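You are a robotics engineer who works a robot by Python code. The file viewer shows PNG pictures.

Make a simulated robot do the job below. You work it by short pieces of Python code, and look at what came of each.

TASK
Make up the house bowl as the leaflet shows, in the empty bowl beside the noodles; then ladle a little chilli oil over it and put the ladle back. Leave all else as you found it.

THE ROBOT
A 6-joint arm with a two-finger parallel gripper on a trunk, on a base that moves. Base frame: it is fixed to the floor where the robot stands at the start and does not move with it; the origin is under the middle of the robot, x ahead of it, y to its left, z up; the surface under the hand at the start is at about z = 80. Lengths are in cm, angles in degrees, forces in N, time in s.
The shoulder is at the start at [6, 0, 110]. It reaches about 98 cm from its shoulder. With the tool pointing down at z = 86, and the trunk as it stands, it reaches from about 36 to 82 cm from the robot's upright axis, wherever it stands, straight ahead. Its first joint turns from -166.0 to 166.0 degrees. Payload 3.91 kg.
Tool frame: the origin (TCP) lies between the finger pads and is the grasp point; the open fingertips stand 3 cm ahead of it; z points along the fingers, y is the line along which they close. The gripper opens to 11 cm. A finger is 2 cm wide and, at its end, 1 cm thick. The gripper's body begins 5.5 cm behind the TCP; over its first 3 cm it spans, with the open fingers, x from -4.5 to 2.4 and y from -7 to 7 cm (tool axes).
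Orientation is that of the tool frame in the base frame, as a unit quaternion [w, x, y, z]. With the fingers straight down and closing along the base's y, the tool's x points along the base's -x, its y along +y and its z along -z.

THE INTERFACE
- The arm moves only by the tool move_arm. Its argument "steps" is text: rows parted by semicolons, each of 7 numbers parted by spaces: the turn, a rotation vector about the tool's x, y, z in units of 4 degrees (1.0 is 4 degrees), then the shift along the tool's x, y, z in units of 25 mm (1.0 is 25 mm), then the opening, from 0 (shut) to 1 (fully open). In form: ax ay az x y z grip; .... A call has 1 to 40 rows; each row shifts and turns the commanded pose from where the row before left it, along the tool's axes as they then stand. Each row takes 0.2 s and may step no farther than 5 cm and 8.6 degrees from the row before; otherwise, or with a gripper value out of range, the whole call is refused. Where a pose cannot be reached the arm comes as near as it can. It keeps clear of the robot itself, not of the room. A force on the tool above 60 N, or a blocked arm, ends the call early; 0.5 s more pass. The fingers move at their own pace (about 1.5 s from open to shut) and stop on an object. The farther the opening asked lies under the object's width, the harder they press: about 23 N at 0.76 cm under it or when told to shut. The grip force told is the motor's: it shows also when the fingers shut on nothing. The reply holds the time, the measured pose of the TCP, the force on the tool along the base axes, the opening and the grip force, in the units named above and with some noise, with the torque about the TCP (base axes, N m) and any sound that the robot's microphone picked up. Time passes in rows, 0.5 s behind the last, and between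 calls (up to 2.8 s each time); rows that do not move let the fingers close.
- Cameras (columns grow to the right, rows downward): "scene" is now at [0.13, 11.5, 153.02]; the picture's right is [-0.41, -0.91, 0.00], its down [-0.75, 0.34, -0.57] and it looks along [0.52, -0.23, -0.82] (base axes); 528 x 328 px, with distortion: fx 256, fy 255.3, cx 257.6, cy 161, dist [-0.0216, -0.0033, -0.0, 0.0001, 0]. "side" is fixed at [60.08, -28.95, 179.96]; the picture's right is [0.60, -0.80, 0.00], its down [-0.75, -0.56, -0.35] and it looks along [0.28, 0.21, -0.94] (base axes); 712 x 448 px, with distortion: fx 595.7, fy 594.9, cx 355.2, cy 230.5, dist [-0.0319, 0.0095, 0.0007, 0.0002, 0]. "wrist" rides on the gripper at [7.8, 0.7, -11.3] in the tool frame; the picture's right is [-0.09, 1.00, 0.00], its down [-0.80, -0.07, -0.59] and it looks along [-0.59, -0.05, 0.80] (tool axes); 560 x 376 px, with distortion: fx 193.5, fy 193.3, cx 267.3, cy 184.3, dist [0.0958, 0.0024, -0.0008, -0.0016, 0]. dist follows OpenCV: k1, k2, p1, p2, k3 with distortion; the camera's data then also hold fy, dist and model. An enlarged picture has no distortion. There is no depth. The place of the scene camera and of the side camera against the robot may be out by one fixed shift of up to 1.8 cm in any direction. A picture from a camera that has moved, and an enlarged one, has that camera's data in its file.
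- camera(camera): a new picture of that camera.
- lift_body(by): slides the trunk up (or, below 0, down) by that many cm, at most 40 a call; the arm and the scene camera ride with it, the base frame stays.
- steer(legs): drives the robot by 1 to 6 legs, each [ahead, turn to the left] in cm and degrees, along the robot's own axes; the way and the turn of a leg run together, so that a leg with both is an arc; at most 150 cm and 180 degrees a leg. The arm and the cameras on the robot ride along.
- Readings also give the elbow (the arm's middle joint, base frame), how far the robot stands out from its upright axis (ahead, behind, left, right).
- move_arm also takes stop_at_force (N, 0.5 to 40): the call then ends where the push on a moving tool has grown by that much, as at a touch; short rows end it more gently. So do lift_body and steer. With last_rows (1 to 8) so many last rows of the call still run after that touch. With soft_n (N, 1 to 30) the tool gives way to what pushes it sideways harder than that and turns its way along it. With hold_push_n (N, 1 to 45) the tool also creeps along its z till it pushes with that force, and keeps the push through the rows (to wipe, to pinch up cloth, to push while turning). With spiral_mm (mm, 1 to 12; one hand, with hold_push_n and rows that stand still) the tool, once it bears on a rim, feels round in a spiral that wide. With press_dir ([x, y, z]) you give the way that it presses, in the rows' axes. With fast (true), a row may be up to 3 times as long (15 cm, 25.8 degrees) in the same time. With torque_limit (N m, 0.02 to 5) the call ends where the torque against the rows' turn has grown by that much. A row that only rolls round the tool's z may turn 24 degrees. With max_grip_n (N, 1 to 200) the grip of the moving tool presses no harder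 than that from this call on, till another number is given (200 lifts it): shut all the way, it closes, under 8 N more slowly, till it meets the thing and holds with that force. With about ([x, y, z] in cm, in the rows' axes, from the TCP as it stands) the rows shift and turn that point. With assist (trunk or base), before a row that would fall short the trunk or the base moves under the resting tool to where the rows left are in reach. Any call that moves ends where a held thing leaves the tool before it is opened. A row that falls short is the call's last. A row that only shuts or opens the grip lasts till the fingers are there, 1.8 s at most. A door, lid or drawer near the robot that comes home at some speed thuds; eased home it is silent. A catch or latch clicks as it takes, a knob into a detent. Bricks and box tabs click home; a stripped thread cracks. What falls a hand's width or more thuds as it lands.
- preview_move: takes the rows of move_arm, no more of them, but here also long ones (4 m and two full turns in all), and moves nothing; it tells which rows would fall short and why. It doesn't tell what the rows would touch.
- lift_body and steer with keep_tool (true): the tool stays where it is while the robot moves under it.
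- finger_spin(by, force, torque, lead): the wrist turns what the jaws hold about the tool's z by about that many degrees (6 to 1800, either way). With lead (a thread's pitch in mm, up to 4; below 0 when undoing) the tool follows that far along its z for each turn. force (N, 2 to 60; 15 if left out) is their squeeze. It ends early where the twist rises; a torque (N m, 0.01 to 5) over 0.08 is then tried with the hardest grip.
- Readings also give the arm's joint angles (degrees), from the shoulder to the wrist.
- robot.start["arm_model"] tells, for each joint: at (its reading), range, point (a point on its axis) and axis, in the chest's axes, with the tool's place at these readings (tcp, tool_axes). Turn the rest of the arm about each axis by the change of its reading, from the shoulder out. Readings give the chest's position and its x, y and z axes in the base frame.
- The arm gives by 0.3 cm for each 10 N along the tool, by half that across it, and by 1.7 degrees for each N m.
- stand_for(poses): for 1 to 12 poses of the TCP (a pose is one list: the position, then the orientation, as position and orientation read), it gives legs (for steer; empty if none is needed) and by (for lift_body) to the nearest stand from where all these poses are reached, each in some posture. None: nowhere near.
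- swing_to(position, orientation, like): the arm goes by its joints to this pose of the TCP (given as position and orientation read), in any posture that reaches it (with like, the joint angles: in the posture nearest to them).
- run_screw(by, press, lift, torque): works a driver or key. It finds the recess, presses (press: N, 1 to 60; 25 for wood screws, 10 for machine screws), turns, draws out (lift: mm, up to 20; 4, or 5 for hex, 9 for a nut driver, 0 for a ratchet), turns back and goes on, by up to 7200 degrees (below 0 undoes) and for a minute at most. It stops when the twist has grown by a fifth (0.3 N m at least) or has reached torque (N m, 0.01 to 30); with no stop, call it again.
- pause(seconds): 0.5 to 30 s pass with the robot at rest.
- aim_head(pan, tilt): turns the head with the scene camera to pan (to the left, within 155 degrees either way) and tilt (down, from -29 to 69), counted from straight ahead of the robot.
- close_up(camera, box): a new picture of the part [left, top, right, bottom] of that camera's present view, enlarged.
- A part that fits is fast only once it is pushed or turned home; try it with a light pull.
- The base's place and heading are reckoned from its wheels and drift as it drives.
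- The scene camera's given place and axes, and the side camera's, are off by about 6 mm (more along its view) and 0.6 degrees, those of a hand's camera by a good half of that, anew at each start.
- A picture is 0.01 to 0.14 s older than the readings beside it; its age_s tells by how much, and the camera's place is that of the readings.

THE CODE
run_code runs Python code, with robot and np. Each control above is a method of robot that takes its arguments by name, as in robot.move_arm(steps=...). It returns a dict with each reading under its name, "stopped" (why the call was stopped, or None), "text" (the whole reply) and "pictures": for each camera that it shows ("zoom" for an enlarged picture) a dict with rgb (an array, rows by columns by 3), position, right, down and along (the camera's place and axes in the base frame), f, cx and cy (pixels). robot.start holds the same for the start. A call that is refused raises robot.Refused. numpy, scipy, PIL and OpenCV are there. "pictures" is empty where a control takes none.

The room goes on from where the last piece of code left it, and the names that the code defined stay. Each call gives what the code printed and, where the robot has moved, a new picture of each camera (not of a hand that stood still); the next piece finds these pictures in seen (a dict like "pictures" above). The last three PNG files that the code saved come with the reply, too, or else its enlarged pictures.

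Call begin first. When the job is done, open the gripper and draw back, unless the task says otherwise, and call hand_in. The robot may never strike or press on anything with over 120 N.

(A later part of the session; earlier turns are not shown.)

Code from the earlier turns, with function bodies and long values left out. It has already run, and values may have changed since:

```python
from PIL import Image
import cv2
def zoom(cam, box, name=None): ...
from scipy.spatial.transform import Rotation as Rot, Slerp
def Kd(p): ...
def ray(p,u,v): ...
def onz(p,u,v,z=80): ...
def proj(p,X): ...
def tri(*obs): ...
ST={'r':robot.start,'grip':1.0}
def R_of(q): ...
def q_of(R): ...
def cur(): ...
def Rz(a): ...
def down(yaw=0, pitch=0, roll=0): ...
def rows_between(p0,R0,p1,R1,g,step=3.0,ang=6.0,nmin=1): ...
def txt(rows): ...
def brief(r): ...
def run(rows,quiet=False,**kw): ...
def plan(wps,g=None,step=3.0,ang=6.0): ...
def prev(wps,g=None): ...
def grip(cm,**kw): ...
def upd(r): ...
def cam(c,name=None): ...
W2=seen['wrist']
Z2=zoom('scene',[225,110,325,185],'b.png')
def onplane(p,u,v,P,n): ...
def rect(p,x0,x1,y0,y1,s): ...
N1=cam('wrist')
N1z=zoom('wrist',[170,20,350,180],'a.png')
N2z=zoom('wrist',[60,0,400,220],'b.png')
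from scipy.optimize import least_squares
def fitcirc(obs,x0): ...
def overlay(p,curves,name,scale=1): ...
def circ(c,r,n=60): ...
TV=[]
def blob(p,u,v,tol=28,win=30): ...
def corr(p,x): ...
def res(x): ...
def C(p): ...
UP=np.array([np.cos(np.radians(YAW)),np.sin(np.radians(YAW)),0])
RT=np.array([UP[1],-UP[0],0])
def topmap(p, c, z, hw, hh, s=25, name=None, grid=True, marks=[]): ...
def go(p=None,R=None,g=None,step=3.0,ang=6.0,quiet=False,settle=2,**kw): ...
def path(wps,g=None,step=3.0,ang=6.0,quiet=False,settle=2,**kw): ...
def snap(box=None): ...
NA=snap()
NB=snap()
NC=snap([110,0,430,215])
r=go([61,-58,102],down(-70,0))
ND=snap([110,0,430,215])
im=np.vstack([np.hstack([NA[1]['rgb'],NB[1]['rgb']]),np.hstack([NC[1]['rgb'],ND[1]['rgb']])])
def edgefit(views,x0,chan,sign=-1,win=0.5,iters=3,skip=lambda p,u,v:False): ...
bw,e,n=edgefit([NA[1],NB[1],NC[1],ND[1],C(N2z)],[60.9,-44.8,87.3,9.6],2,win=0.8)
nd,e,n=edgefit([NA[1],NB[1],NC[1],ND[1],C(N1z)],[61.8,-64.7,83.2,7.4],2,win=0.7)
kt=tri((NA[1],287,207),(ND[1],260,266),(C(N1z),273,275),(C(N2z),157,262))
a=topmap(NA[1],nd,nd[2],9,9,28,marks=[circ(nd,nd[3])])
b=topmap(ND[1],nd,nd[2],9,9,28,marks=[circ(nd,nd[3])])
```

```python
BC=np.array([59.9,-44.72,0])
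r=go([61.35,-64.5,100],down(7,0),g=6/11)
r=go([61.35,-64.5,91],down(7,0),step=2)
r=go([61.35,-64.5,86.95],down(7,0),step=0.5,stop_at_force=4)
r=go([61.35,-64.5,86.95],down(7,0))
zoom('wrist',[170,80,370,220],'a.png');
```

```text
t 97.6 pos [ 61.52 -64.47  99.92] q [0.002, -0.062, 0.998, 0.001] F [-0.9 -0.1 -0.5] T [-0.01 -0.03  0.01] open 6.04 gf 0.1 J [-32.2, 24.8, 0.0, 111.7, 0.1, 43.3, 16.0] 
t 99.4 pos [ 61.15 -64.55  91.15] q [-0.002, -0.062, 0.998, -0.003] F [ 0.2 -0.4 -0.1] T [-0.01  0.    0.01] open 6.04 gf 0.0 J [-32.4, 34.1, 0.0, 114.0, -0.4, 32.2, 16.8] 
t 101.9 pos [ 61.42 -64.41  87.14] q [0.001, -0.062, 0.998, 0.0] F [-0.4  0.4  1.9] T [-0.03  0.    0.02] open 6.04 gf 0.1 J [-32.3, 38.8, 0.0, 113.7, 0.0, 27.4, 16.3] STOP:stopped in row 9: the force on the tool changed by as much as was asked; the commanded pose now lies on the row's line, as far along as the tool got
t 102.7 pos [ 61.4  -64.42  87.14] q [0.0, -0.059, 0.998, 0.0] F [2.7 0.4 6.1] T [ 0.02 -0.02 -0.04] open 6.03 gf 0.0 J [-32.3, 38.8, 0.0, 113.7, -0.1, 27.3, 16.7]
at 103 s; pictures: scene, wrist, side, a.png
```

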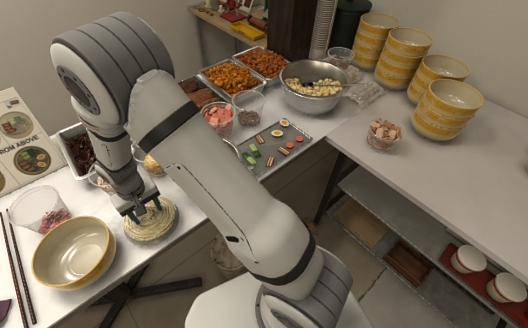

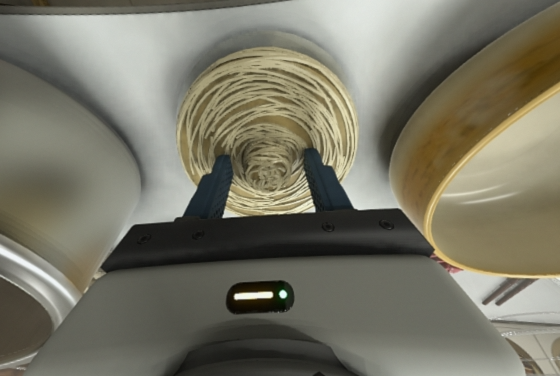

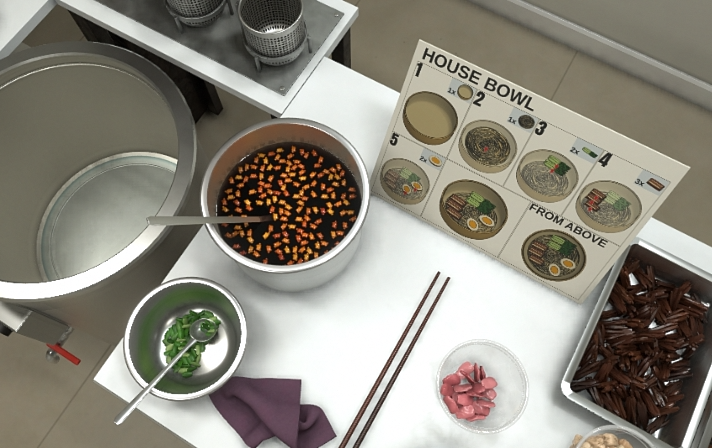

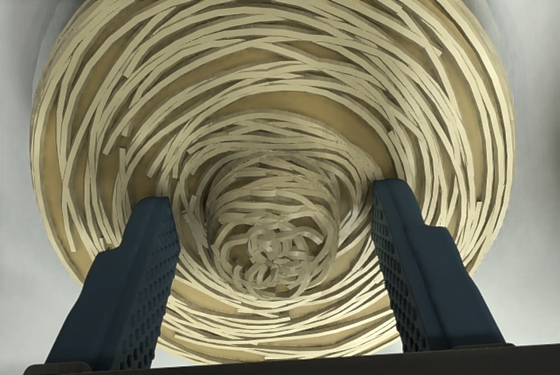

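```python
def meas(): r=ST['r']; return np.array(r['position'],float), R_of(r['orientation'])
ST['cmd']=(np.array([61.4,-64.45,86.95]),down(7,0))
def cur(): return ST['cmd'][0].copy(), ST['cmd'][1]
def sync(a=1.0):
    p,R=meas();pc,Rc=ST['cmd']
    ST['cmd']=(pc+a*(p-pc), Rc*Rot.from_rotvec(a*(Rc.inv()*R).as_rotvec()))
def run(rows,quiet=False,**kw):
    for i in range(0,len(rows),40):
        ch=rows[i:i+40]
        r=robot.move_arm(steps=txt(ch),**kw); ST['r']=r
        p,R=ST['cmd']
        for w in ch:
            p=p+R.apply(np.array(w[3:6])*2.5);R=R*Rot.from_rotvec(np.radians(np.array(w[:3])*4))
        ST['cmd']=(p,R)
        if r['stopped']:
            sync(1.0);break
    else:
        pm,Rm=meas()
        if np.linalg.norm(pm-ST['cmd'][0])>1.0: print('!! off by',pm-ST['cmd'][0])
        if np.linalg.norm(r['wrist_force'])<4: sync(0.3)
    if not quiet: brief(r)
    return r
r=go([61.4,-64.47,87.4],down(7,0))
r=grip(0,max_grip_n=15)
r=upd(robot.pause(seconds=0.5))
r=go([61.4,-64.47,90],down(7,0),step=0.6,settle=4)
zoom('scene',[20,170,200,300],'a.png');
```

```text
t 103.3 pos [ 61.15 -64.44  87.36] q [-0.002, -0.057, 0.998, 0.002] F [-0.7  0.8  0. ] T [ 0.   -0.02  0.01] open 6.06 gf 0.0 J [-32.1, 38.4, 0.0, 114.1, 0.4, 27.6, 16.2] 
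t 105.1 pos [ 61.29 -64.63  87.36] q [-0.002, -0.057, 0.998, 0.001] F [-0.5  0.2  0. ] T [-0.02 -0.03  0.02] open 4.11 gf 13.8 J [-32.1, 38.5, 0.0, 113.9, 0.4, 27.7, 16.3] 
t 105.6 pos [ 61.29 -64.62  87.36] q [-0.002, -0.057, 0.998, 0.001] F [0.4 0.3 0.2] T [-0.02 -0.01  0.01] open 4.11 gf 13.7 J [-32.1, 38.5, 0.0, 113.9, 0.4, 27.7, 16.3] 
t 107.5 pos [ 61.34 -64.49  90.31] q [-0.002, -0.057, 0.998, 0.001] F [-0.7  0.3 -2.9] T [-0.02  0.    0.  ] open 4.11 gf 13.7 J [-32.2, 35.2, 0.0, 113.8, 0.4, 31.1, 16.4]
at 108 s; pictures: scene, wrist, side, a.png
```

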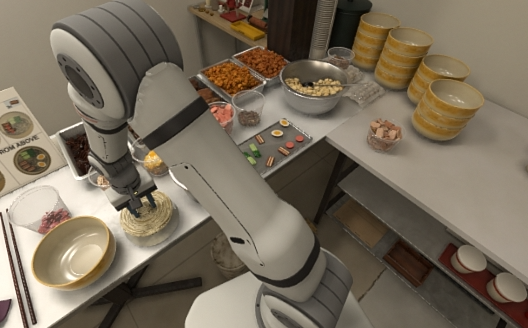

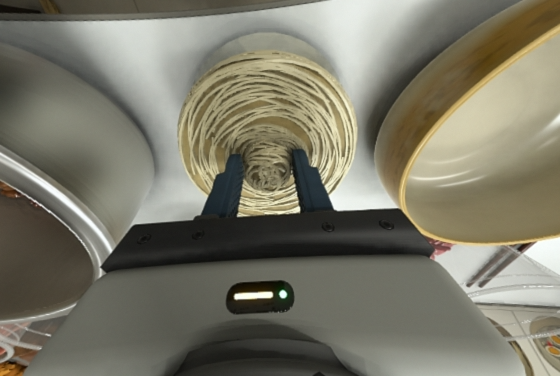

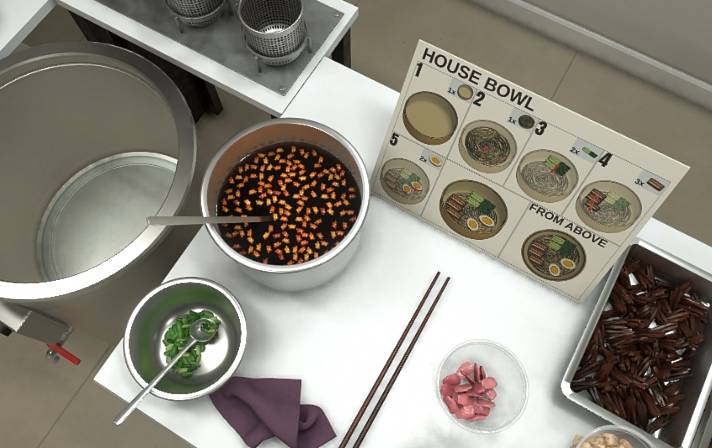

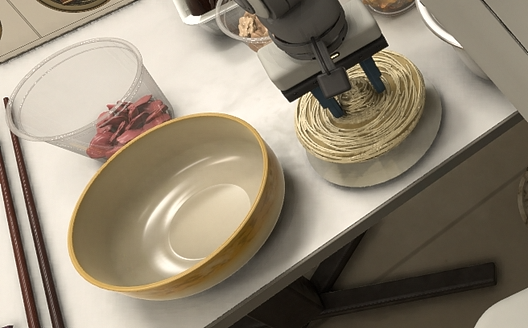

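```python
r=go([61.35,-64.55,99],down(7,0),step=1.5)
r=go([59.9,-44.75,99],down(7,0),step=1.5)
r=go([59.9,-44.75,93],down(7,0),step=0.8,stop_at_force=4)
P=snap([130,0,410,215]); Image.fromarray(P[1]['rgb']).save('a.png')
zoom('scene',[10,170,190,300],'b.png');
```

```text
t 109.3 pos [ 61.27 -64.64  99.12] q [-0.001, -0.062, 0.998, 0.001] F [ 1.2 -0.3 -3. ] T [-0.01  0.03 -0.01] open 4.11 gf 13.4 J [-32.1, 25.4, 0.0, 112.5, 0.3, 42.2, 15.8] 
t 112.6 pos [ 59.77 -44.86  99.12] q [-0.001, -0.062, 0.998, 0.001] F [-0.6  0.  -3.4] T [ 0.01 -0.02 -0.03] open 4.11 gf 13.3 J [-51.0, 36.3, 0.0, 92.7, 0.3, 51.1, 34.7] 
t 115.4 pos [ 59.94 -44.68  93.15] q [-0.001, -0.062, 0.998, 0.001] F [-0.3  0.3 -3.2] T [-0.02 -0.01 -0.03] open 4.11 gf 13.0 J [-51.0, 41.7, 0.0, 93.7, 0.3, 44.6, 34.7]
at 115 s; pictures: scene, wrist, side, a.png, b.png
```

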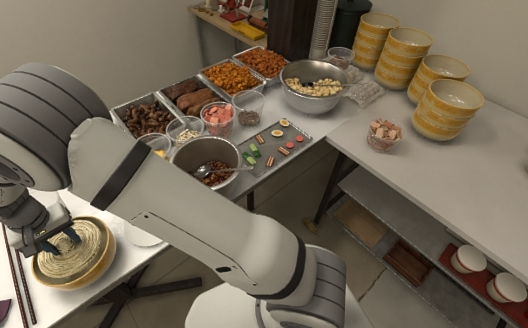

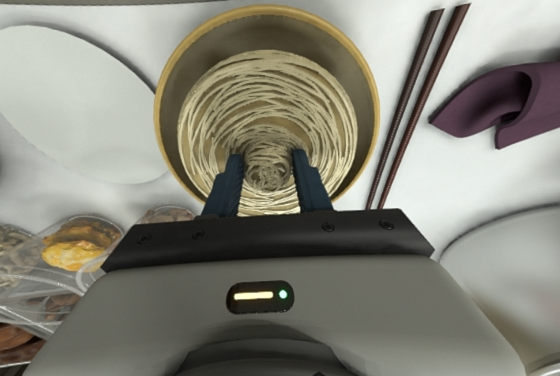

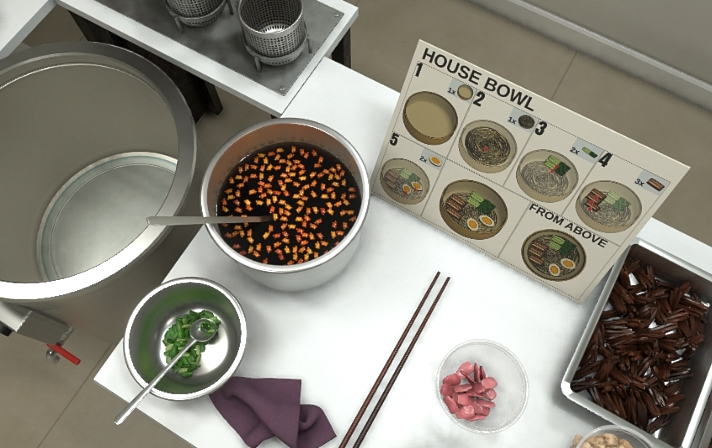

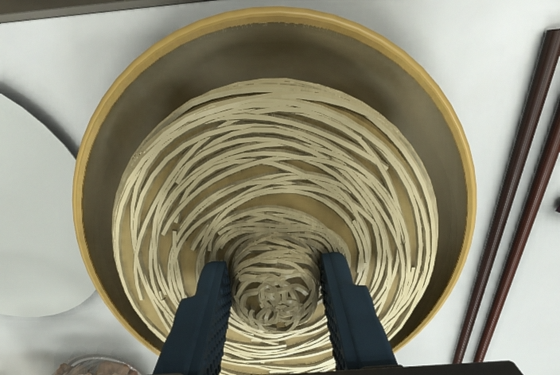

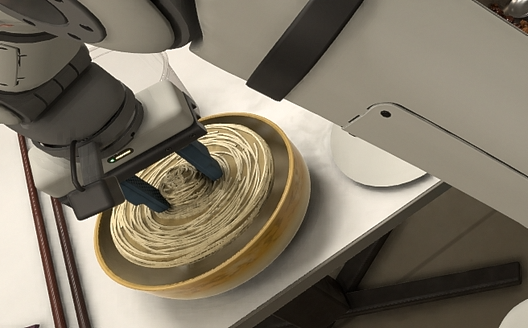

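```python
r=go([59.9,-44.72,87.3],down(7,0),step=0.2,stop_at_force=3.0)
r=upd(robot.pause(seconds=0.5))
```

```text
t 121.9 pos [ 59.96 -44.67  87.62] q [-0.001, -0.062, 0.998, 0.001] F [-0.6  0.6 -1.4] T [-0.04  0.01 -0.01] open 4.11 gf 13.5 J [-51.0, 47.0, 0.0, 94.0, 0.3, 39.0, 34.7] STOP:stopped in row 29: the force on the tool changed by as much as was asked; the commanded pose now lies on the row's line, as far along as the tool got
t 122.4 pos [ 59.97 -44.68  87.62] q [-0.001, -0.062, 0.998, 0.001] F [ 0.2 -0.3 -1.6] T [ 0.03  0.02 -0.01] open 4.11 gf 13.4 J [-51.0, 47.0, 0.0, 94.0, 0.3, 39.0, 34.7]
at 122 s; pictures: scene, wrist, side
```

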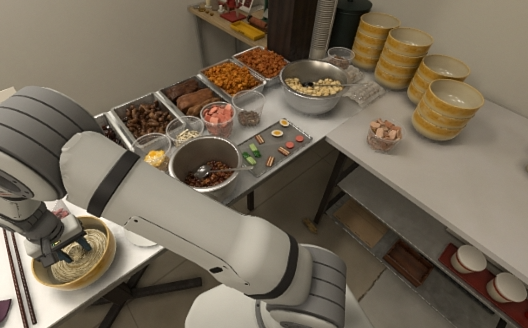

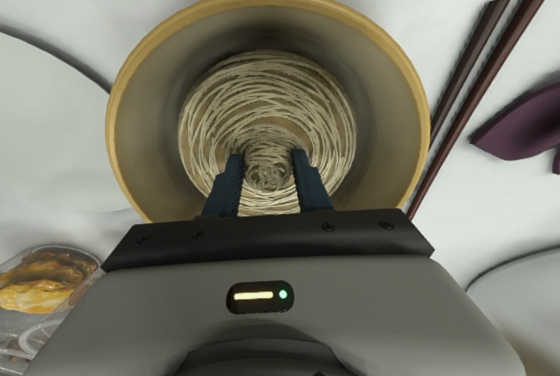

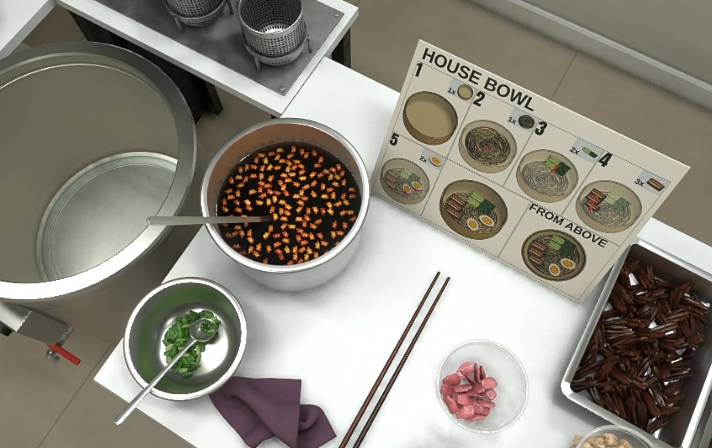

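```python
r=go([59.95,-44.7,87.55],down(7,0))
r=grip(6)
r=go([59.9,-44.7,100],down(7,0),step=1.5)
r=go([59.9,-44.7,100],down(7,0),g=1.0,settle=4)
BA=snap()
r=go([60,-45,100],down(97,0))
BB=snap()
nd2,e,n=edgefit([BA[1],BB[1]],[59.9,-44.7,84.0,7.6],0,win=0.6);print('noodle',nd2,e,n)
bw2,e,n=edgefit([BA[1],BB[1]],bw,2,win=0.6);print('bowl',bw2,e,n)
a=topmap(BA[1],BC,84.4,10,10,26,marks=[circ(BC,7.5),BC]);b=topmap(BB[1],BC,84.4,10,10,26,marks=[circ(BC,7.5),BC])
Image.fromarray(np.hstack([a,b])).save('a.png')
zoom('scene',[10,190,150,300],'b.png');
```

```text
t 123.6 pos [ 59.74 -44.82  87.76] q [0.002, -0.063, 0.998, -0.001] F [ 0.6 -0.5  0.4] T [0.08 0.07 0.03] open 4.11 gf 13.6 J [-51.1, 46.9, 0.0, 94.3, -0.3, 38.7, 35.3] 
t 124.5 pos [ 59.91 -44.75  87.37] q [0.002, -0.063, 0.998, -0.001] F [ 0.5 -0.2  0. ] T [ 0.   -0.02 -0.02] open 5.97 gf 0.1 J [-51.1, 47.1, 0.0, 94.2, -0.2, 38.6, 35.2] 
t 126.8 pos [ 59.97 -44.84  99.73] q [0.002, -0.058, 0.998, 0.0] F [0.5 0.  1.2] T [-0.02 -0.03  0.03] open 5.97 gf 0.0 J [-51.1, 35.9, 0.0, 92.2, -0.2, 51.7, 35.6] 
t 127.9 pos [ 59.99 -44.83  99.78] q [0.002, -0.061, 0.998, 0.001] F [-0.3 -0.6  0. ] T [ 0.    0.04 -0.01] open 10.99 gf 0.0 J [-51.1, 35.9, 0.0, 92.1, -0.2, 51.8, 35.4] 
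t 131.6 pos [ 60.   -44.95 100.02] q [0.0, 0.748, -0.664, -0.001] F [-0.4 -0.7  0.6] T [ 0.02  0.   -0.02] open 10.99 gf 0.1 J [-50.7, 35.6, 0.0, 92.5, 0.3, 51.9, -55.2] 
noodle [ 60.18 -44.71  84.16   7.33] 0.09900216645003823 143
bowl [ 60.   -44.65  88.42   9.56] 0.06175166993069947 144
at 132 s; pictures: scene, wrist, side, a.png, b.png
```

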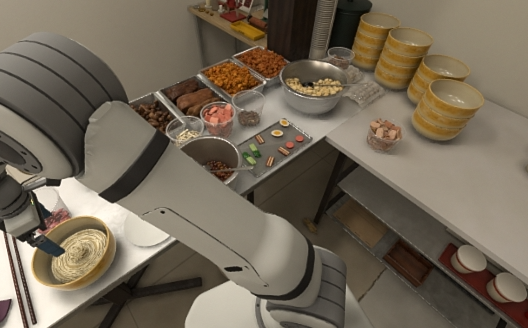

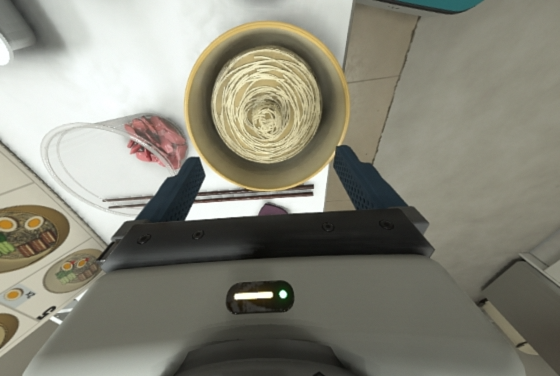

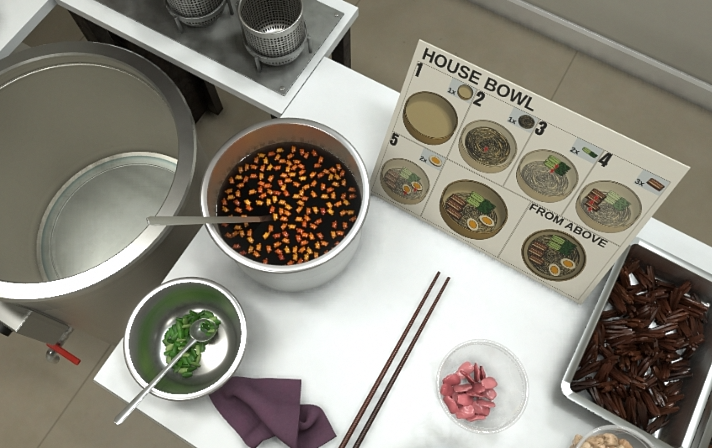

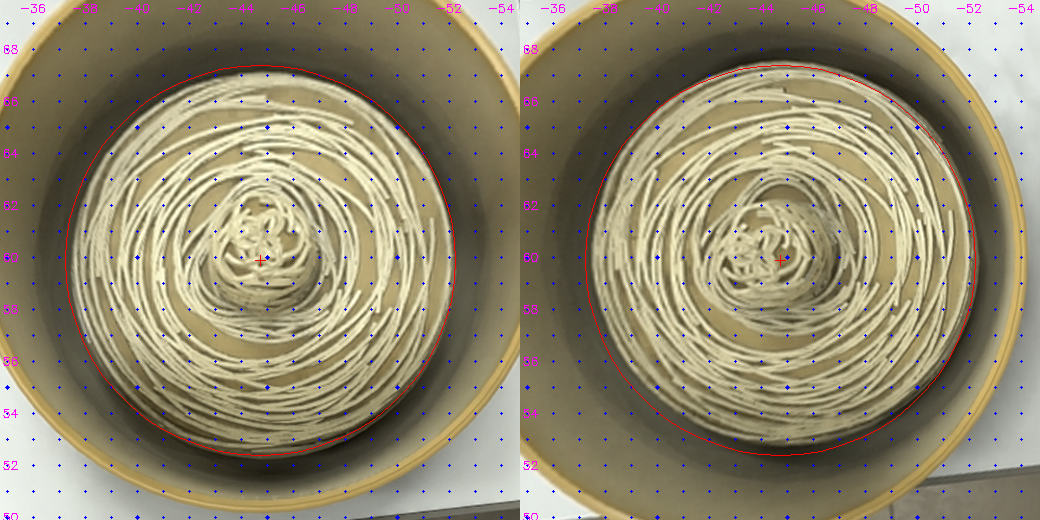

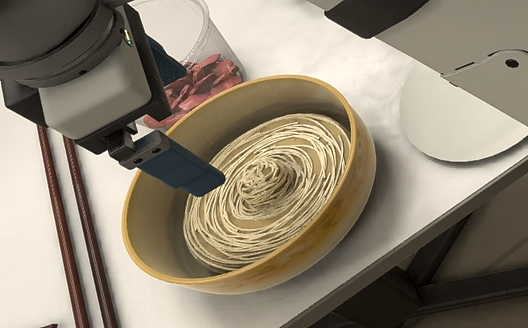

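```python
pk=fitcirc([(C(seen['wrist']),[(41,150),(75,123),(100,209),(60,190),(110,130)]),(C(N1),[(516,195),(470,176),(500,215),(420,185)]),(NC[1],[(18,340),(60,319),(100,325)])],[78,-38,91,5.5]);print('pink tub',pk)
t1=fitcirc([(C(TV[3][0]),[(450,60),(492,92),(358,135),(400,169),(440,152),(385,85)]),(TV[1][1] if False else C(TV[1][1]),[(105,215),(50,115),(85,270),(20,105)]),(C(TV[0][1]),[(245,338),(185,365),(305,365)])],[82,-119,92,5.5]);print('tub1',t1)
t2=fitcirc([(C(TV[3][0]),[(422,10),(470,52),(530,25),(440,42)]),(C(TV[1][1]),[(7,325),(60,288),(20,360),(100,295)]),(C(TV[0][1]),[(370,337),(325,365),(420,350)])],[81,-107,91,5.5]);print('tub2',t2)
pot=fitcirc([(C(TV[0][0]),[(394,140),(410,175),(480,190),(430,65),(480,18),(540,180)]),(C(N1),[(50,123),(130,155),(10,125),(60,240),(100,250)]),(C(W2),[(265,122),(366,125),(316,76),(316,174)])],[63.5,-86.4,94,10.8]);print('pot',pot)
print('spoon tip',tri((Z2,166,250),(C(W2),262,81)))
overlay(C(TV[3][0]),[circ(t1[0][:3],t1[0][3]),circ(t2[0][:3],t2[0][3])],'a.png',1.5)
overlay(C(seen['wrist']),[circ(pk[0][:3],pk[0][3])],'b.png',1.5)
overlay(C(TV[0][0]),[circ(pot[0][:3],pot[0][3])],'c.png',1.5);
```

```text
pink tub (array([ 80.1 , -36.52,  88.75,   7.43]), np.float64(0.5614882923992406))
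tub1 (array([  84.71, -115.3 ,   91.1 ,    6.64]), np.float64(0.42299865143423293))
tub2 (array([  84.97, -101.8 ,   90.93,    6.38]), np.float64(0.2367144122383603))
pot (array([ 63.88, -86.15,  93.22,  11.33]), np.float64(0.48826673343870974))
spoon tip (array([ 49.81, -94.46, 100.14]), array([0.17, 0.17]))
at 132 s; pictures: a.png, b.png, c.png
```

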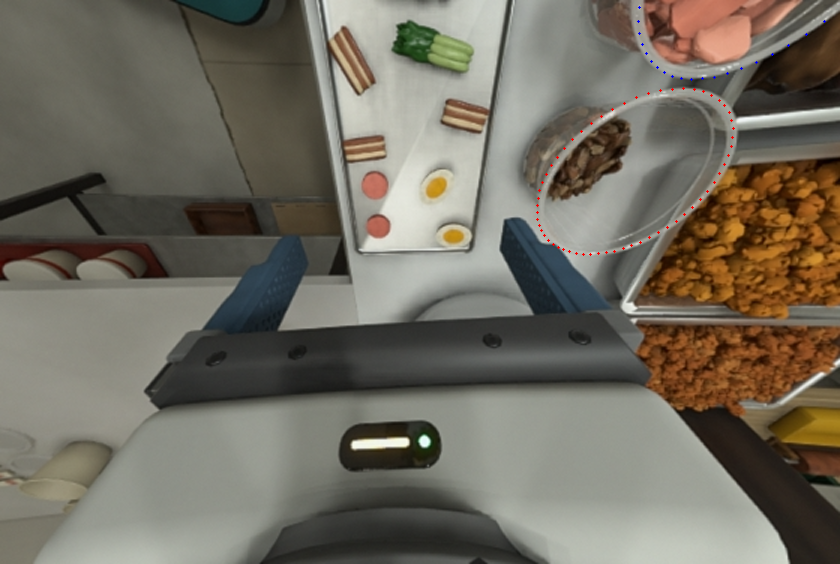

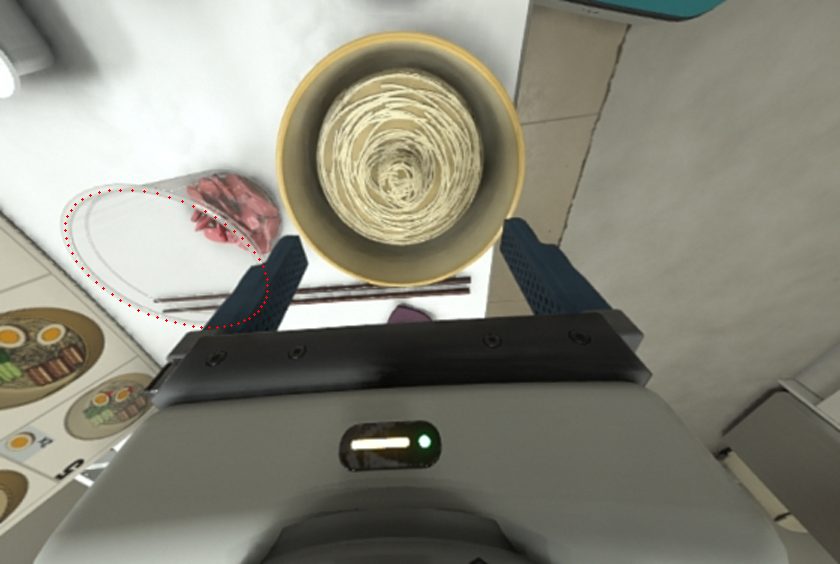

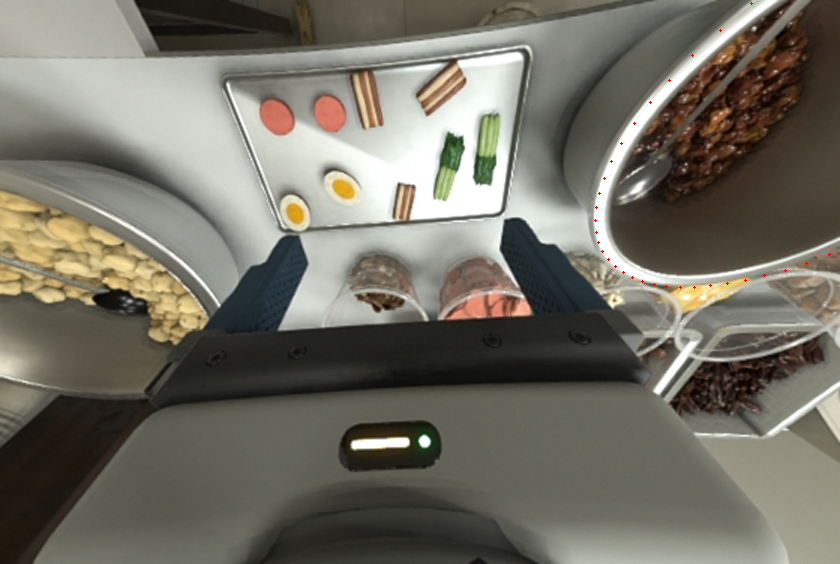

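```python
def LP(x,y,z=0): return np.array([60.0,-44.78,0])+x*RT+y*UP+np.array([0,0,z])
def P3(p,z): return np.array([p[0],p[1],z],float)
r=path([([60,-46,107],down(80,0)),([66,-107.3,107],down(-6.8,0))],g=3.4/11)
gA=np.array([68.6,-107.35])
r=go(P3(gA,95),down(-6.8,0),step=2)
r=go(P3(gA,86.5),down(-6.8,0),step=1.5,stop_at_force=5)
r=go(P3(gA,86.5),down(-6.8,0))
P=snap([170,60,370,215])
def tipmarks():
    p,R=meas();o=ST['r']['opening']/2
    return [p+R.apply([[-1,s*o,3],[1,s*o,3],[1,s*(o+1),3],[-1,s*(o+1),3]]) for s in (1,-1)]
topmap(P[1],gA,81.1,7,6,50,'a.png',marks=tipmarks());
```

```text
t 137.0 pos [  66.02 -107.5   106.82] q [0.002, 0.056, 0.998, 0.002] F [ 0.4 -0.1 -0.3] T [0.   0.   0.03] open 3.37 gf 0.1 J [17.0, 26.8, 0.0, 95.6, 0.3, 57.6, -19.6] 
t 138.9 pos [  68.68 -107.29   94.87] q [0.002, 0.06, 0.998, 0.001] F [ 0.9 -0.1  0.5] T [-0.01 -0.03  0.04] open 3.37 gf 0.0 J [15.7, 38.8, 0.0, 96.1, 0.3, 45.1, -18.0] 
t 142.6 pos [  68.64 -107.34   86.34] q [0.002, 0.06, 0.998, 0.001] F [-0.1  0.3 -0.4] T [-0.03  0.    0.02] open 3.37 gf 0.1 J [15.7, 47.1, 0.0, 96.5, 0.3, 36.4, -18.0] 
t 143.3 pos [  68.66 -107.32   86.34] q [-0.001, 0.061, 0.998, -0.003] F [ 0.3 -0.7  0.9] T [ 0.03 -0.01  0.  ] open 3.37 gf 0.0 J [15.5, 47.1, 0.0, 96.4, -0.5, 36.5, -17.2]
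at 143 s; pictures: scene, wrist, side, a.png
```

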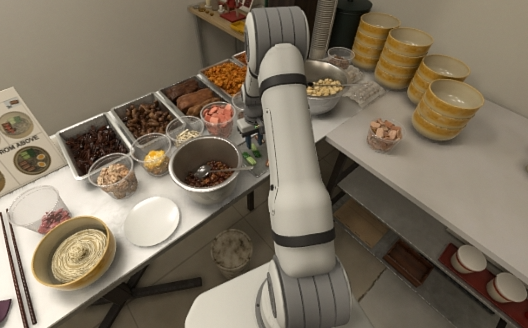

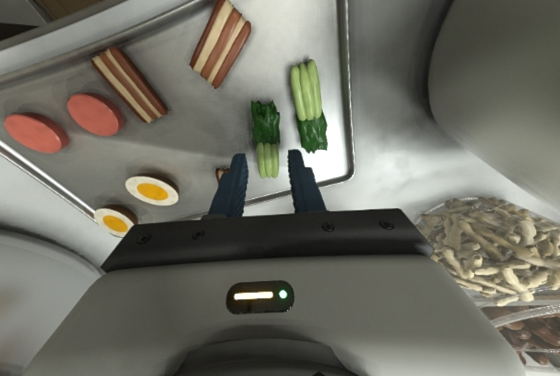

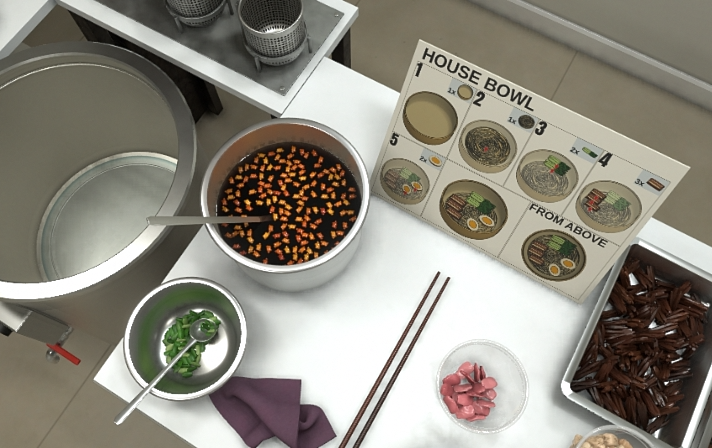

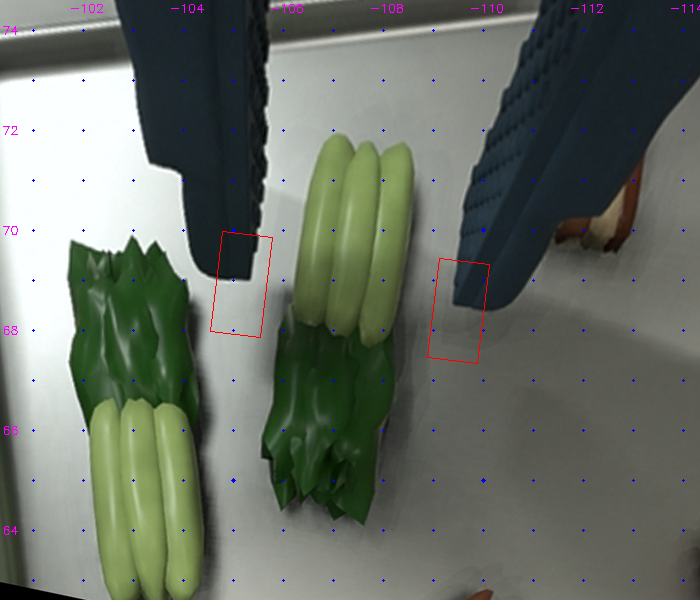

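```python
gA=np.array([68.6,-107.33])
r=go(P3(gA,83.6),down(-6.8,0),step=0.4,stop_at_force=3)
r=grip(0,max_grip_n=6)
r=upd(robot.pause(seconds=0.7))
GP=meas()
r=go(P3(gA,88),down(-6.8,0),step=1.0)
P=snap([170,60,370,215]); Image.fromarray(P[1]['rgb']).save('a.png')
p,R=meas()
topmap(P[1],gA,81.2+p[2]-GP[0][2],7,6,50,'b.png',marks=tipmarks());
```

```text
t 145.3 pos [  68.7  -107.47   83.46] q [-0.001, 0.061, 0.998, -0.003] F [ 0.1 -0.3 -0.3] T [0.01 0.02 0.  ] open 3.37 gf 0.1 J [15.6, 50.3, 0.0, 95.8, -0.5, 34.0, -17.2] 
t 146.7 pos [  68.68 -107.46   83.48] q [0.0, 0.06, 0.998, 0.002] F [-0.4  0.1  0.7] T [-0.01  0.    0.  ] open 2.2 gf 5.6 J [15.7, 50.2, 0.0, 95.9, 0.3, 33.9, -18.0] 
t 147.4 pos [  68.68 -107.46   83.48] q [0.0, 0.06, 0.998, 0.001] F [-0.3 -0.5  0.7] T [ 0.01  0.03 -0.01] open 2.2 gf 5.3 J [15.7, 50.2, 0.0, 95.9, 0.3, 33.9, -18.0] 
t 149.0 pos [  68.7  -107.26   88.  ] q [-0.001, 0.06, 0.998, 0.002] F [ 0.5 -0.4 -0.1] T [-0.03  0.02 -0.02] open 2.2 gf 5.4 J [15.7, 45.3, 0.0, 96.9, 0.3, 37.8, -18.0]
at 149 s; pictures: scene, wrist, side, a.png, b.png
```

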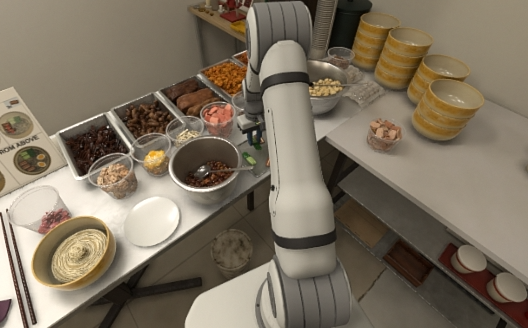

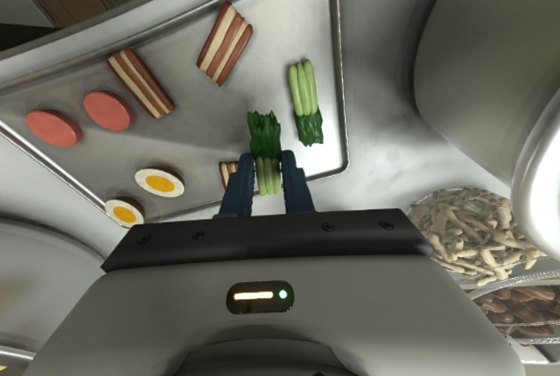

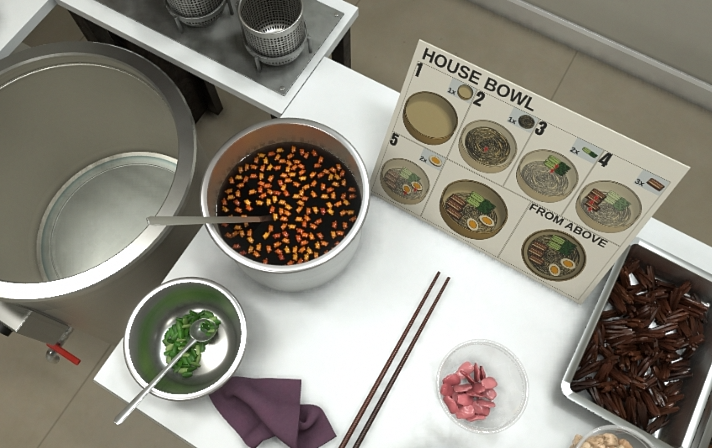

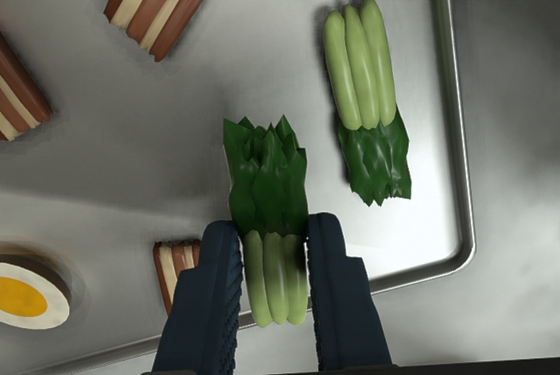

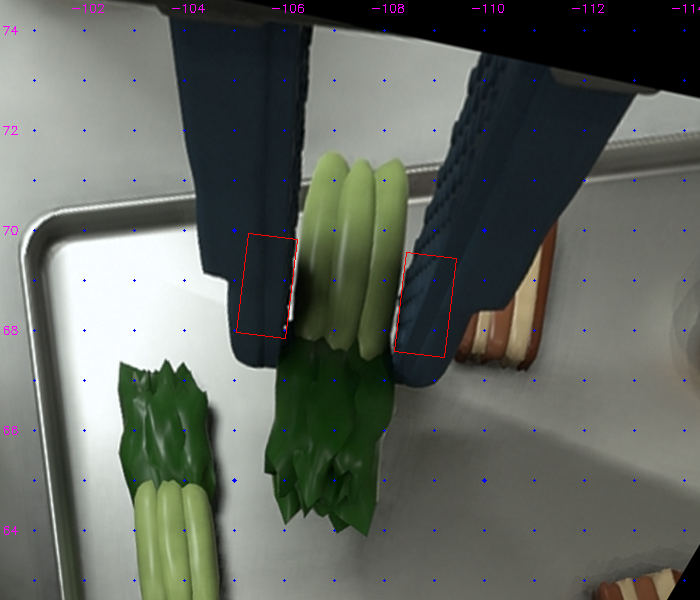

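```python
T=LP(-0.45,5.65)
r=path([(P3(gA,107),down(-6.8,0)),([64,-62,107],down(70,0)),(P3(T,100),down(96.7,0))],step=2.5,ang=6)
r=go(P3(T,91),down(96.7,0),step=1.2,stop_at_force=3)
r=go(P3(T,91),down(96.7,0))
P=snap([150,40,390,215]); Image.fromarray(P[1]['rgb']).save('a.png')
zoom('scene',[10,190,150,300],'b.png');
```

```text
t 156.5 pos [ 65.68 -43.61  99.83] q [0.002, 0.747, -0.665, 0.001] F [ 0.4  0.1 -0.4] T [-0.03  0.03  0.02] open 2.2 gf 5.8 J [-48.5, 42.5, 0.0, 79.8, -0.2, 58.0, -56.9] 
t 160.7 pos [ 65.4  -43.63  90.95] q [0.002, 0.747, -0.665, 0.001] F [ 0.1 -0.4  0.3] T [-0.02  0.01 -0.05] open 2.2 gf 5.3 J [-48.6, 49.3, 0.0, 82.3, -0.2, 48.7, -56.8] 
t 161.4 pos [ 65.42 -43.56  90.94] q [0.002, 0.747, -0.665, 0.001] F [-1.  -0.6  0.5] T [0.01 0.01 0.03] open 2.2 gf 6.0 J [-48.5, 49.4, 0.0, 82.2, -0.2, 48.7, -56.9]
at 161 s; pictures: scene, wrist, side, a.png, b.png
```

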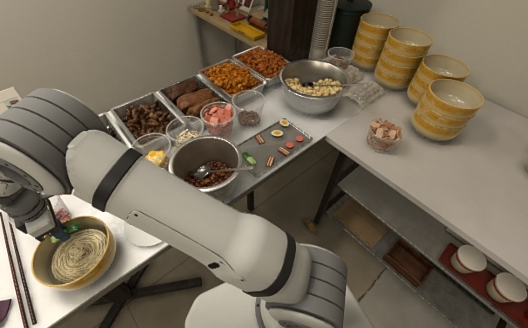

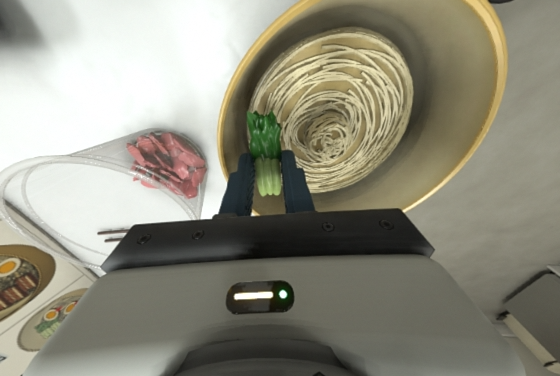

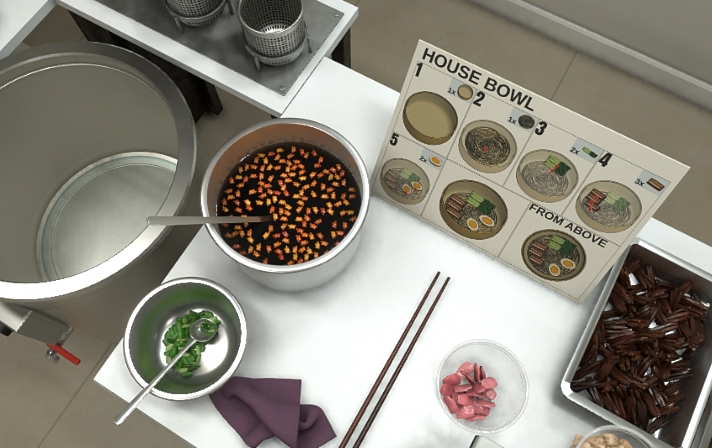

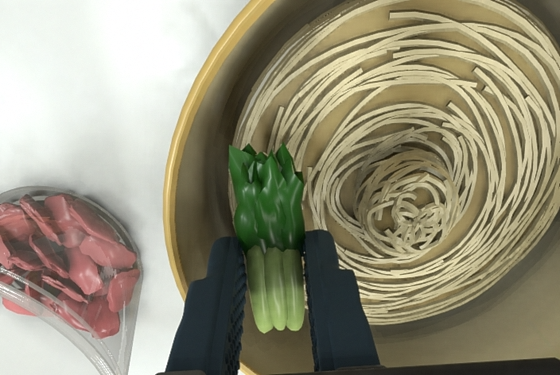

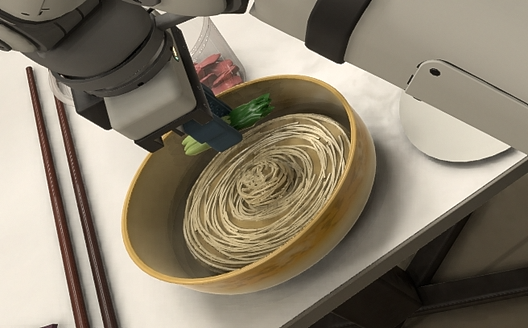

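```python
r=go(P3(T,87.5),down(96.7,0),step=0.2,stop_at_force=2.2)
r=upd(robot.pause(seconds=0.5))
P=snap([150,40,390,215]); Image.fromarray(P[1]['rgb']).save('a.png')
```

```text
t 165.5 pos [ 65.49 -43.62  87.56] q [0.002, 0.747, -0.665, 0.001] F [-0.1  0.8 -0.2] T [-0.03 -0.01  0.02] open 2.2 gf 5.7 J [-48.5, 52.5, 0.0, 82.0, -0.2, 45.7, -56.9] 
t 166.0 pos [ 65.48 -43.62  87.56] q [0.002, 0.747, -0.665, 0.001] F [ 0.6  0.  -0.1] T [-0.02  0.01  0.03] open 2.2 gf 5.7 J [-48.5, 52.5, 0.0, 82.0, -0.2, 45.7, -56.9]
at 166 s; pictures: scene, wrist, side, a.png
```

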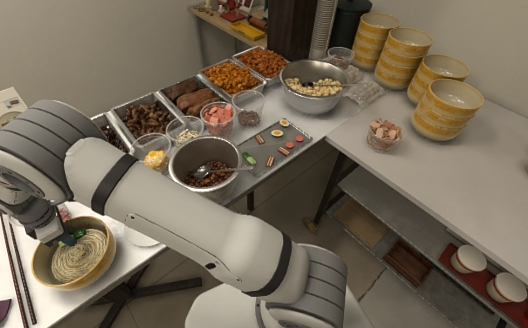

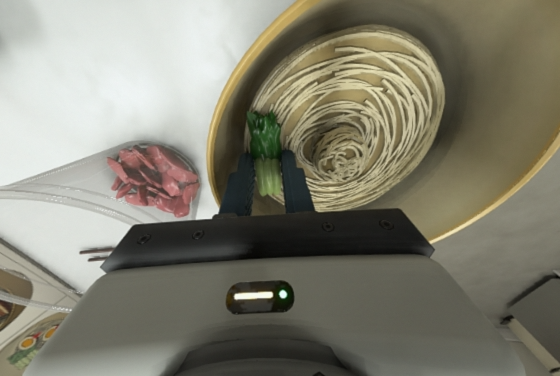

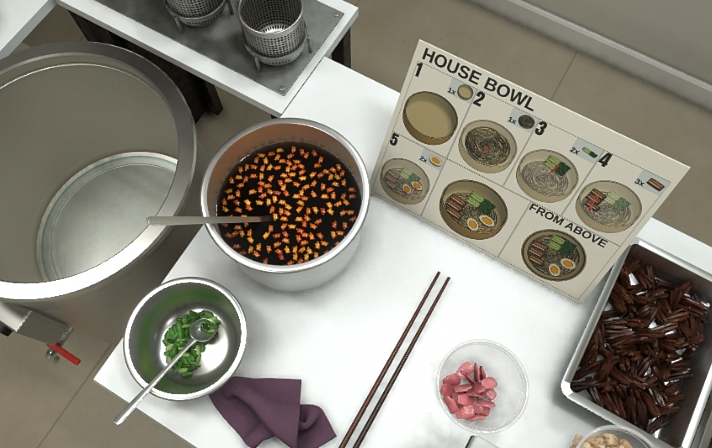

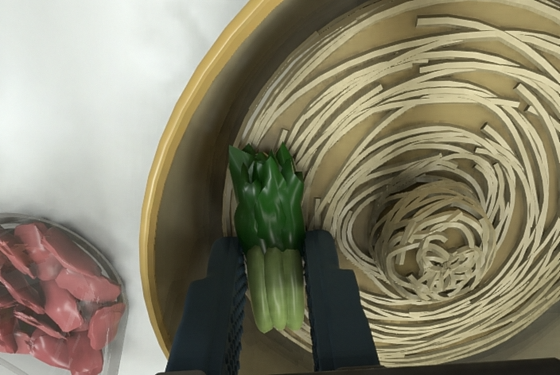

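```python
r=go(P3(T,87.0),down(96.7,0),step=0.06,stop_at_force=2.0)
r=upd(robot.pause(seconds=0.5))
r=grip(2.9)
r=upd(robot.pause(seconds=0.5))
p,R=cur()
r=go(P3(p,92),R,step=0.6)
r=go(LP(0,1,99),down(96.7,0),step=2,g=1.0,settle=4)
def layout():
    out=[]
    def rect(cx,cy,l,w): return np.array([LP(cx+a*l/2,cy+b*w/2) for a,b in [(-1,-1),(1,-1),(1,1),(-1,1)]])
    def ell(cx,cy,a):
        t=np.linspace(0,2*np.pi,24);x=2.28*np.cos(t);y=1.68*np.sin(t);c,s=np.cos(np.radians(a)),np.sin(np.radians(a))
        return np.array([LP(cx+c*i-s*j,cy+s*i+c*j) for i,j in zip(x,y)])
    return [rect(.15,5.75,7.3,2.2),rect(.15,3.4,7.3,2.2),rect(-4.65,.9,4.55,2.25),rect(-4.6,-1.6,4.55,2.25),rect(-3.25,-4.07,4.55,2.25),ell(4.75,0,0),ell(2.65,-4.2,-57)]
def look(name='a.png',z=85.2):
    P=snap([130,0,410,215]); topmap(P[1],LP(0,0),z,10,10,40,name,grid=False,marks=layout()+[LP(0,0)]); return P
P=look()
```

```text
t 167.1 pos [ 65.47 -43.58  87.52] q [0.002, 0.747, -0.665, 0.001] F [ 0.3 -1.2  1. ] T [-0.03 -0.02 -0.02] open 2.2 gf 5.2 J [-48.5, 52.5, 0.0, 82.0, -0.2, 45.7, -56.9] STOP:stopped in row 3: the force on the tool changed by as much as was asked; the commanded pose now lies on the row's line, as far along as the tool got
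t 167.6 pos [ 65.47 -43.58  87.52] q [0.002, 0.747, -0.665, 0.001] F [-0.1 -0.4  0.8] T [-0.04  0.05  0.01] open 2.2 gf 5.4 J [-48.5, 52.5, 0.0, 82.0, -0.2, 45.7, -56.9] 
t 168.2 pos [ 65.63 -43.63  87.5 ] q [-0.001, 0.746, -0.666, 0.001] F [-0.3  0.5  0.6] T [ 0.02  0.02 -0.01] open 2.92 gf 0.0 J [-48.4, 52.3, 0.0, 82.5, 0.0, 44.9, -57.1] 
t 168.8 pos [ 65.62 -43.64  87.52] q [-0.001, 0.746, -0.666, 0.001] F [ 0.4 -0.3  0.6] T [ 0.    0.   -0.05] open 2.92 gf 0.0 J [-48.4, 52.3, 0.0, 82.5, 0.0, 44.9, -57.1] 
t 170.8 pos [ 65.59 -43.64  92.09] q [-0.001, 0.746, -0.666, 0.001] F [-0.7 -0.4  0. ] T [0.01 0.   0.02] open 2.92 gf 0.1 J [-48.4, 48.2, 0.0, 82.5, 0.0, 49.0, -57.1] 
t 172.7 pos [ 60.95 -44.72  98.94] q [-0.001, 0.75, -0.662, -0.003] F [0.1 0.9 0.2] T [0.   0.02 0.01] open 10.97 gf 0.2 J [-50.4, 37.4, 0.0, 90.8, 0.3, 51.7, -55.8]
at 173 s; pictures: scene, wrist, side, a.png
```

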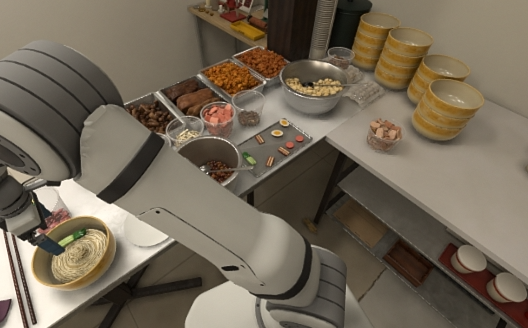

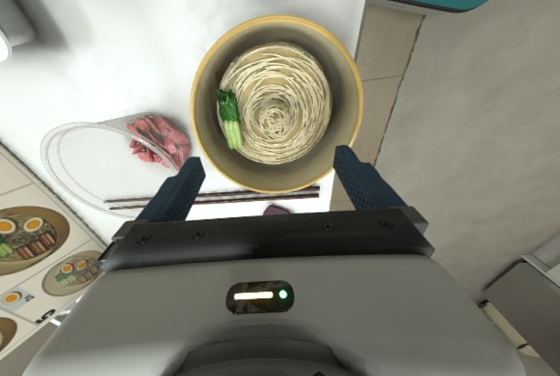

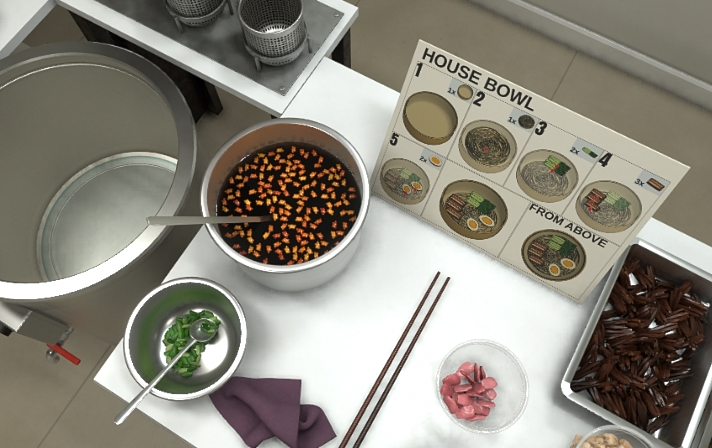

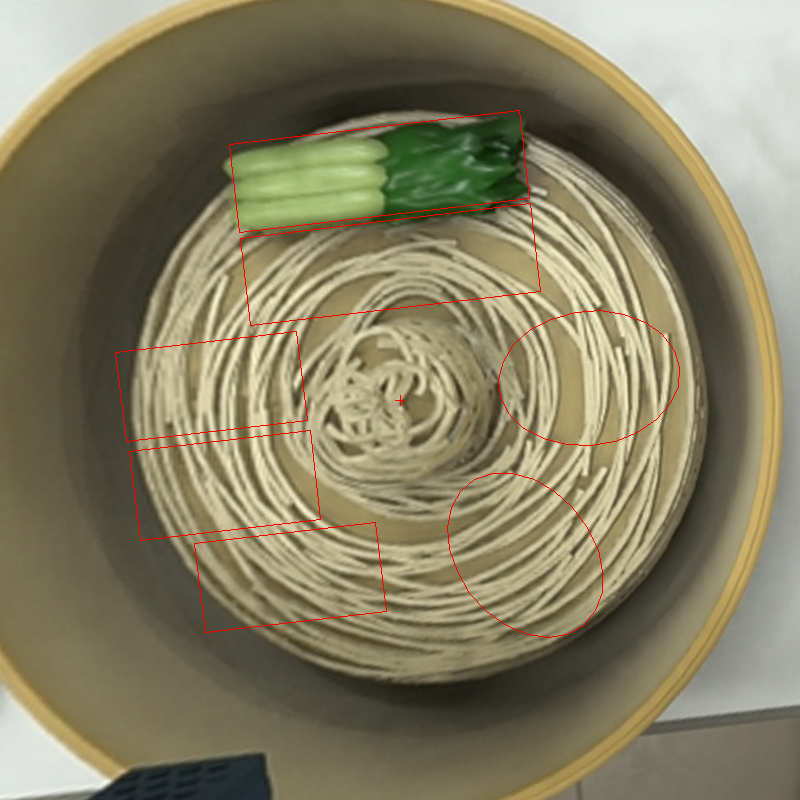

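```python
def TP(tip,R): return np.array(tip,float)-R.apply([0,0,3])
RB=down(95.9,10); gB=np.array([66.2,-103.2])
r=path([(LP(0,1,107),down(96.7,0)),([66,-107,107],down(95.9,0)),(TP(P3(gB+[0,-1.5],100),RB),RB)],g=8.8/11)
r=go(TP(P3(gB+[0,-0.7],88),RB),RB,step=1.5,stop_at_force=3)
r=go(TP(P3(gB,84),RB),RB,step=0.8,stop_at_force=3)
r=go(TP(P3(gB,84),RB),RB)
P=snap([150,40,390,215])
topmap(P[1],gB,81.1,7,7,50,'a.png',marks=tipmarks());
zoom('scene',[180,70,320,200],'b.png');
```

```text
t 178.6 pos [  66.48 -105.35  102.79] q [-0.058, 0.74, -0.667, -0.066] F [ 0.  -0.2  0.4] T [-0.02  0.    0.01] open 8.92 gf 0.1 J [17.9, 31.5, 0.0, 95.5, 9.9, 59.1, -128.4] 
t 183.8 pos [  66.3  -104.38   90.79] q [-0.057, 0.74, -0.666, -0.067] F [-0.1 -0.4 -0.4] T [-0.02  0.01  0.01] open 8.89 gf 0.2 J [17.2, 41.4, 0.0, 99.7, 12.1, 45.1, -131.1] 
t 185.8 pos [  66.3  -103.94   86.75] q [-0.057, 0.74, -0.666, -0.067] F [-0.1 -0.1  0.3] T [-0.02  0.01  0.03] open 8.89 gf 0.0 J [16.6, 45.3, 0.0, 100.2, 13.2, 40.7, -132.0] 
t 186.5 pos [  66.18 -103.78   86.91] q [-0.057, 0.74, -0.667, -0.066] F [-0.1  0.   0.1] T [ 0.04  0.03 -0.01] open 8.89 gf 0.1 J [16.5, 45.3, 0.0, 100.2, 13.2, 40.7, -131.9]
at 187 s; pictures: scene, wrist, side, a.png, b.png
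```

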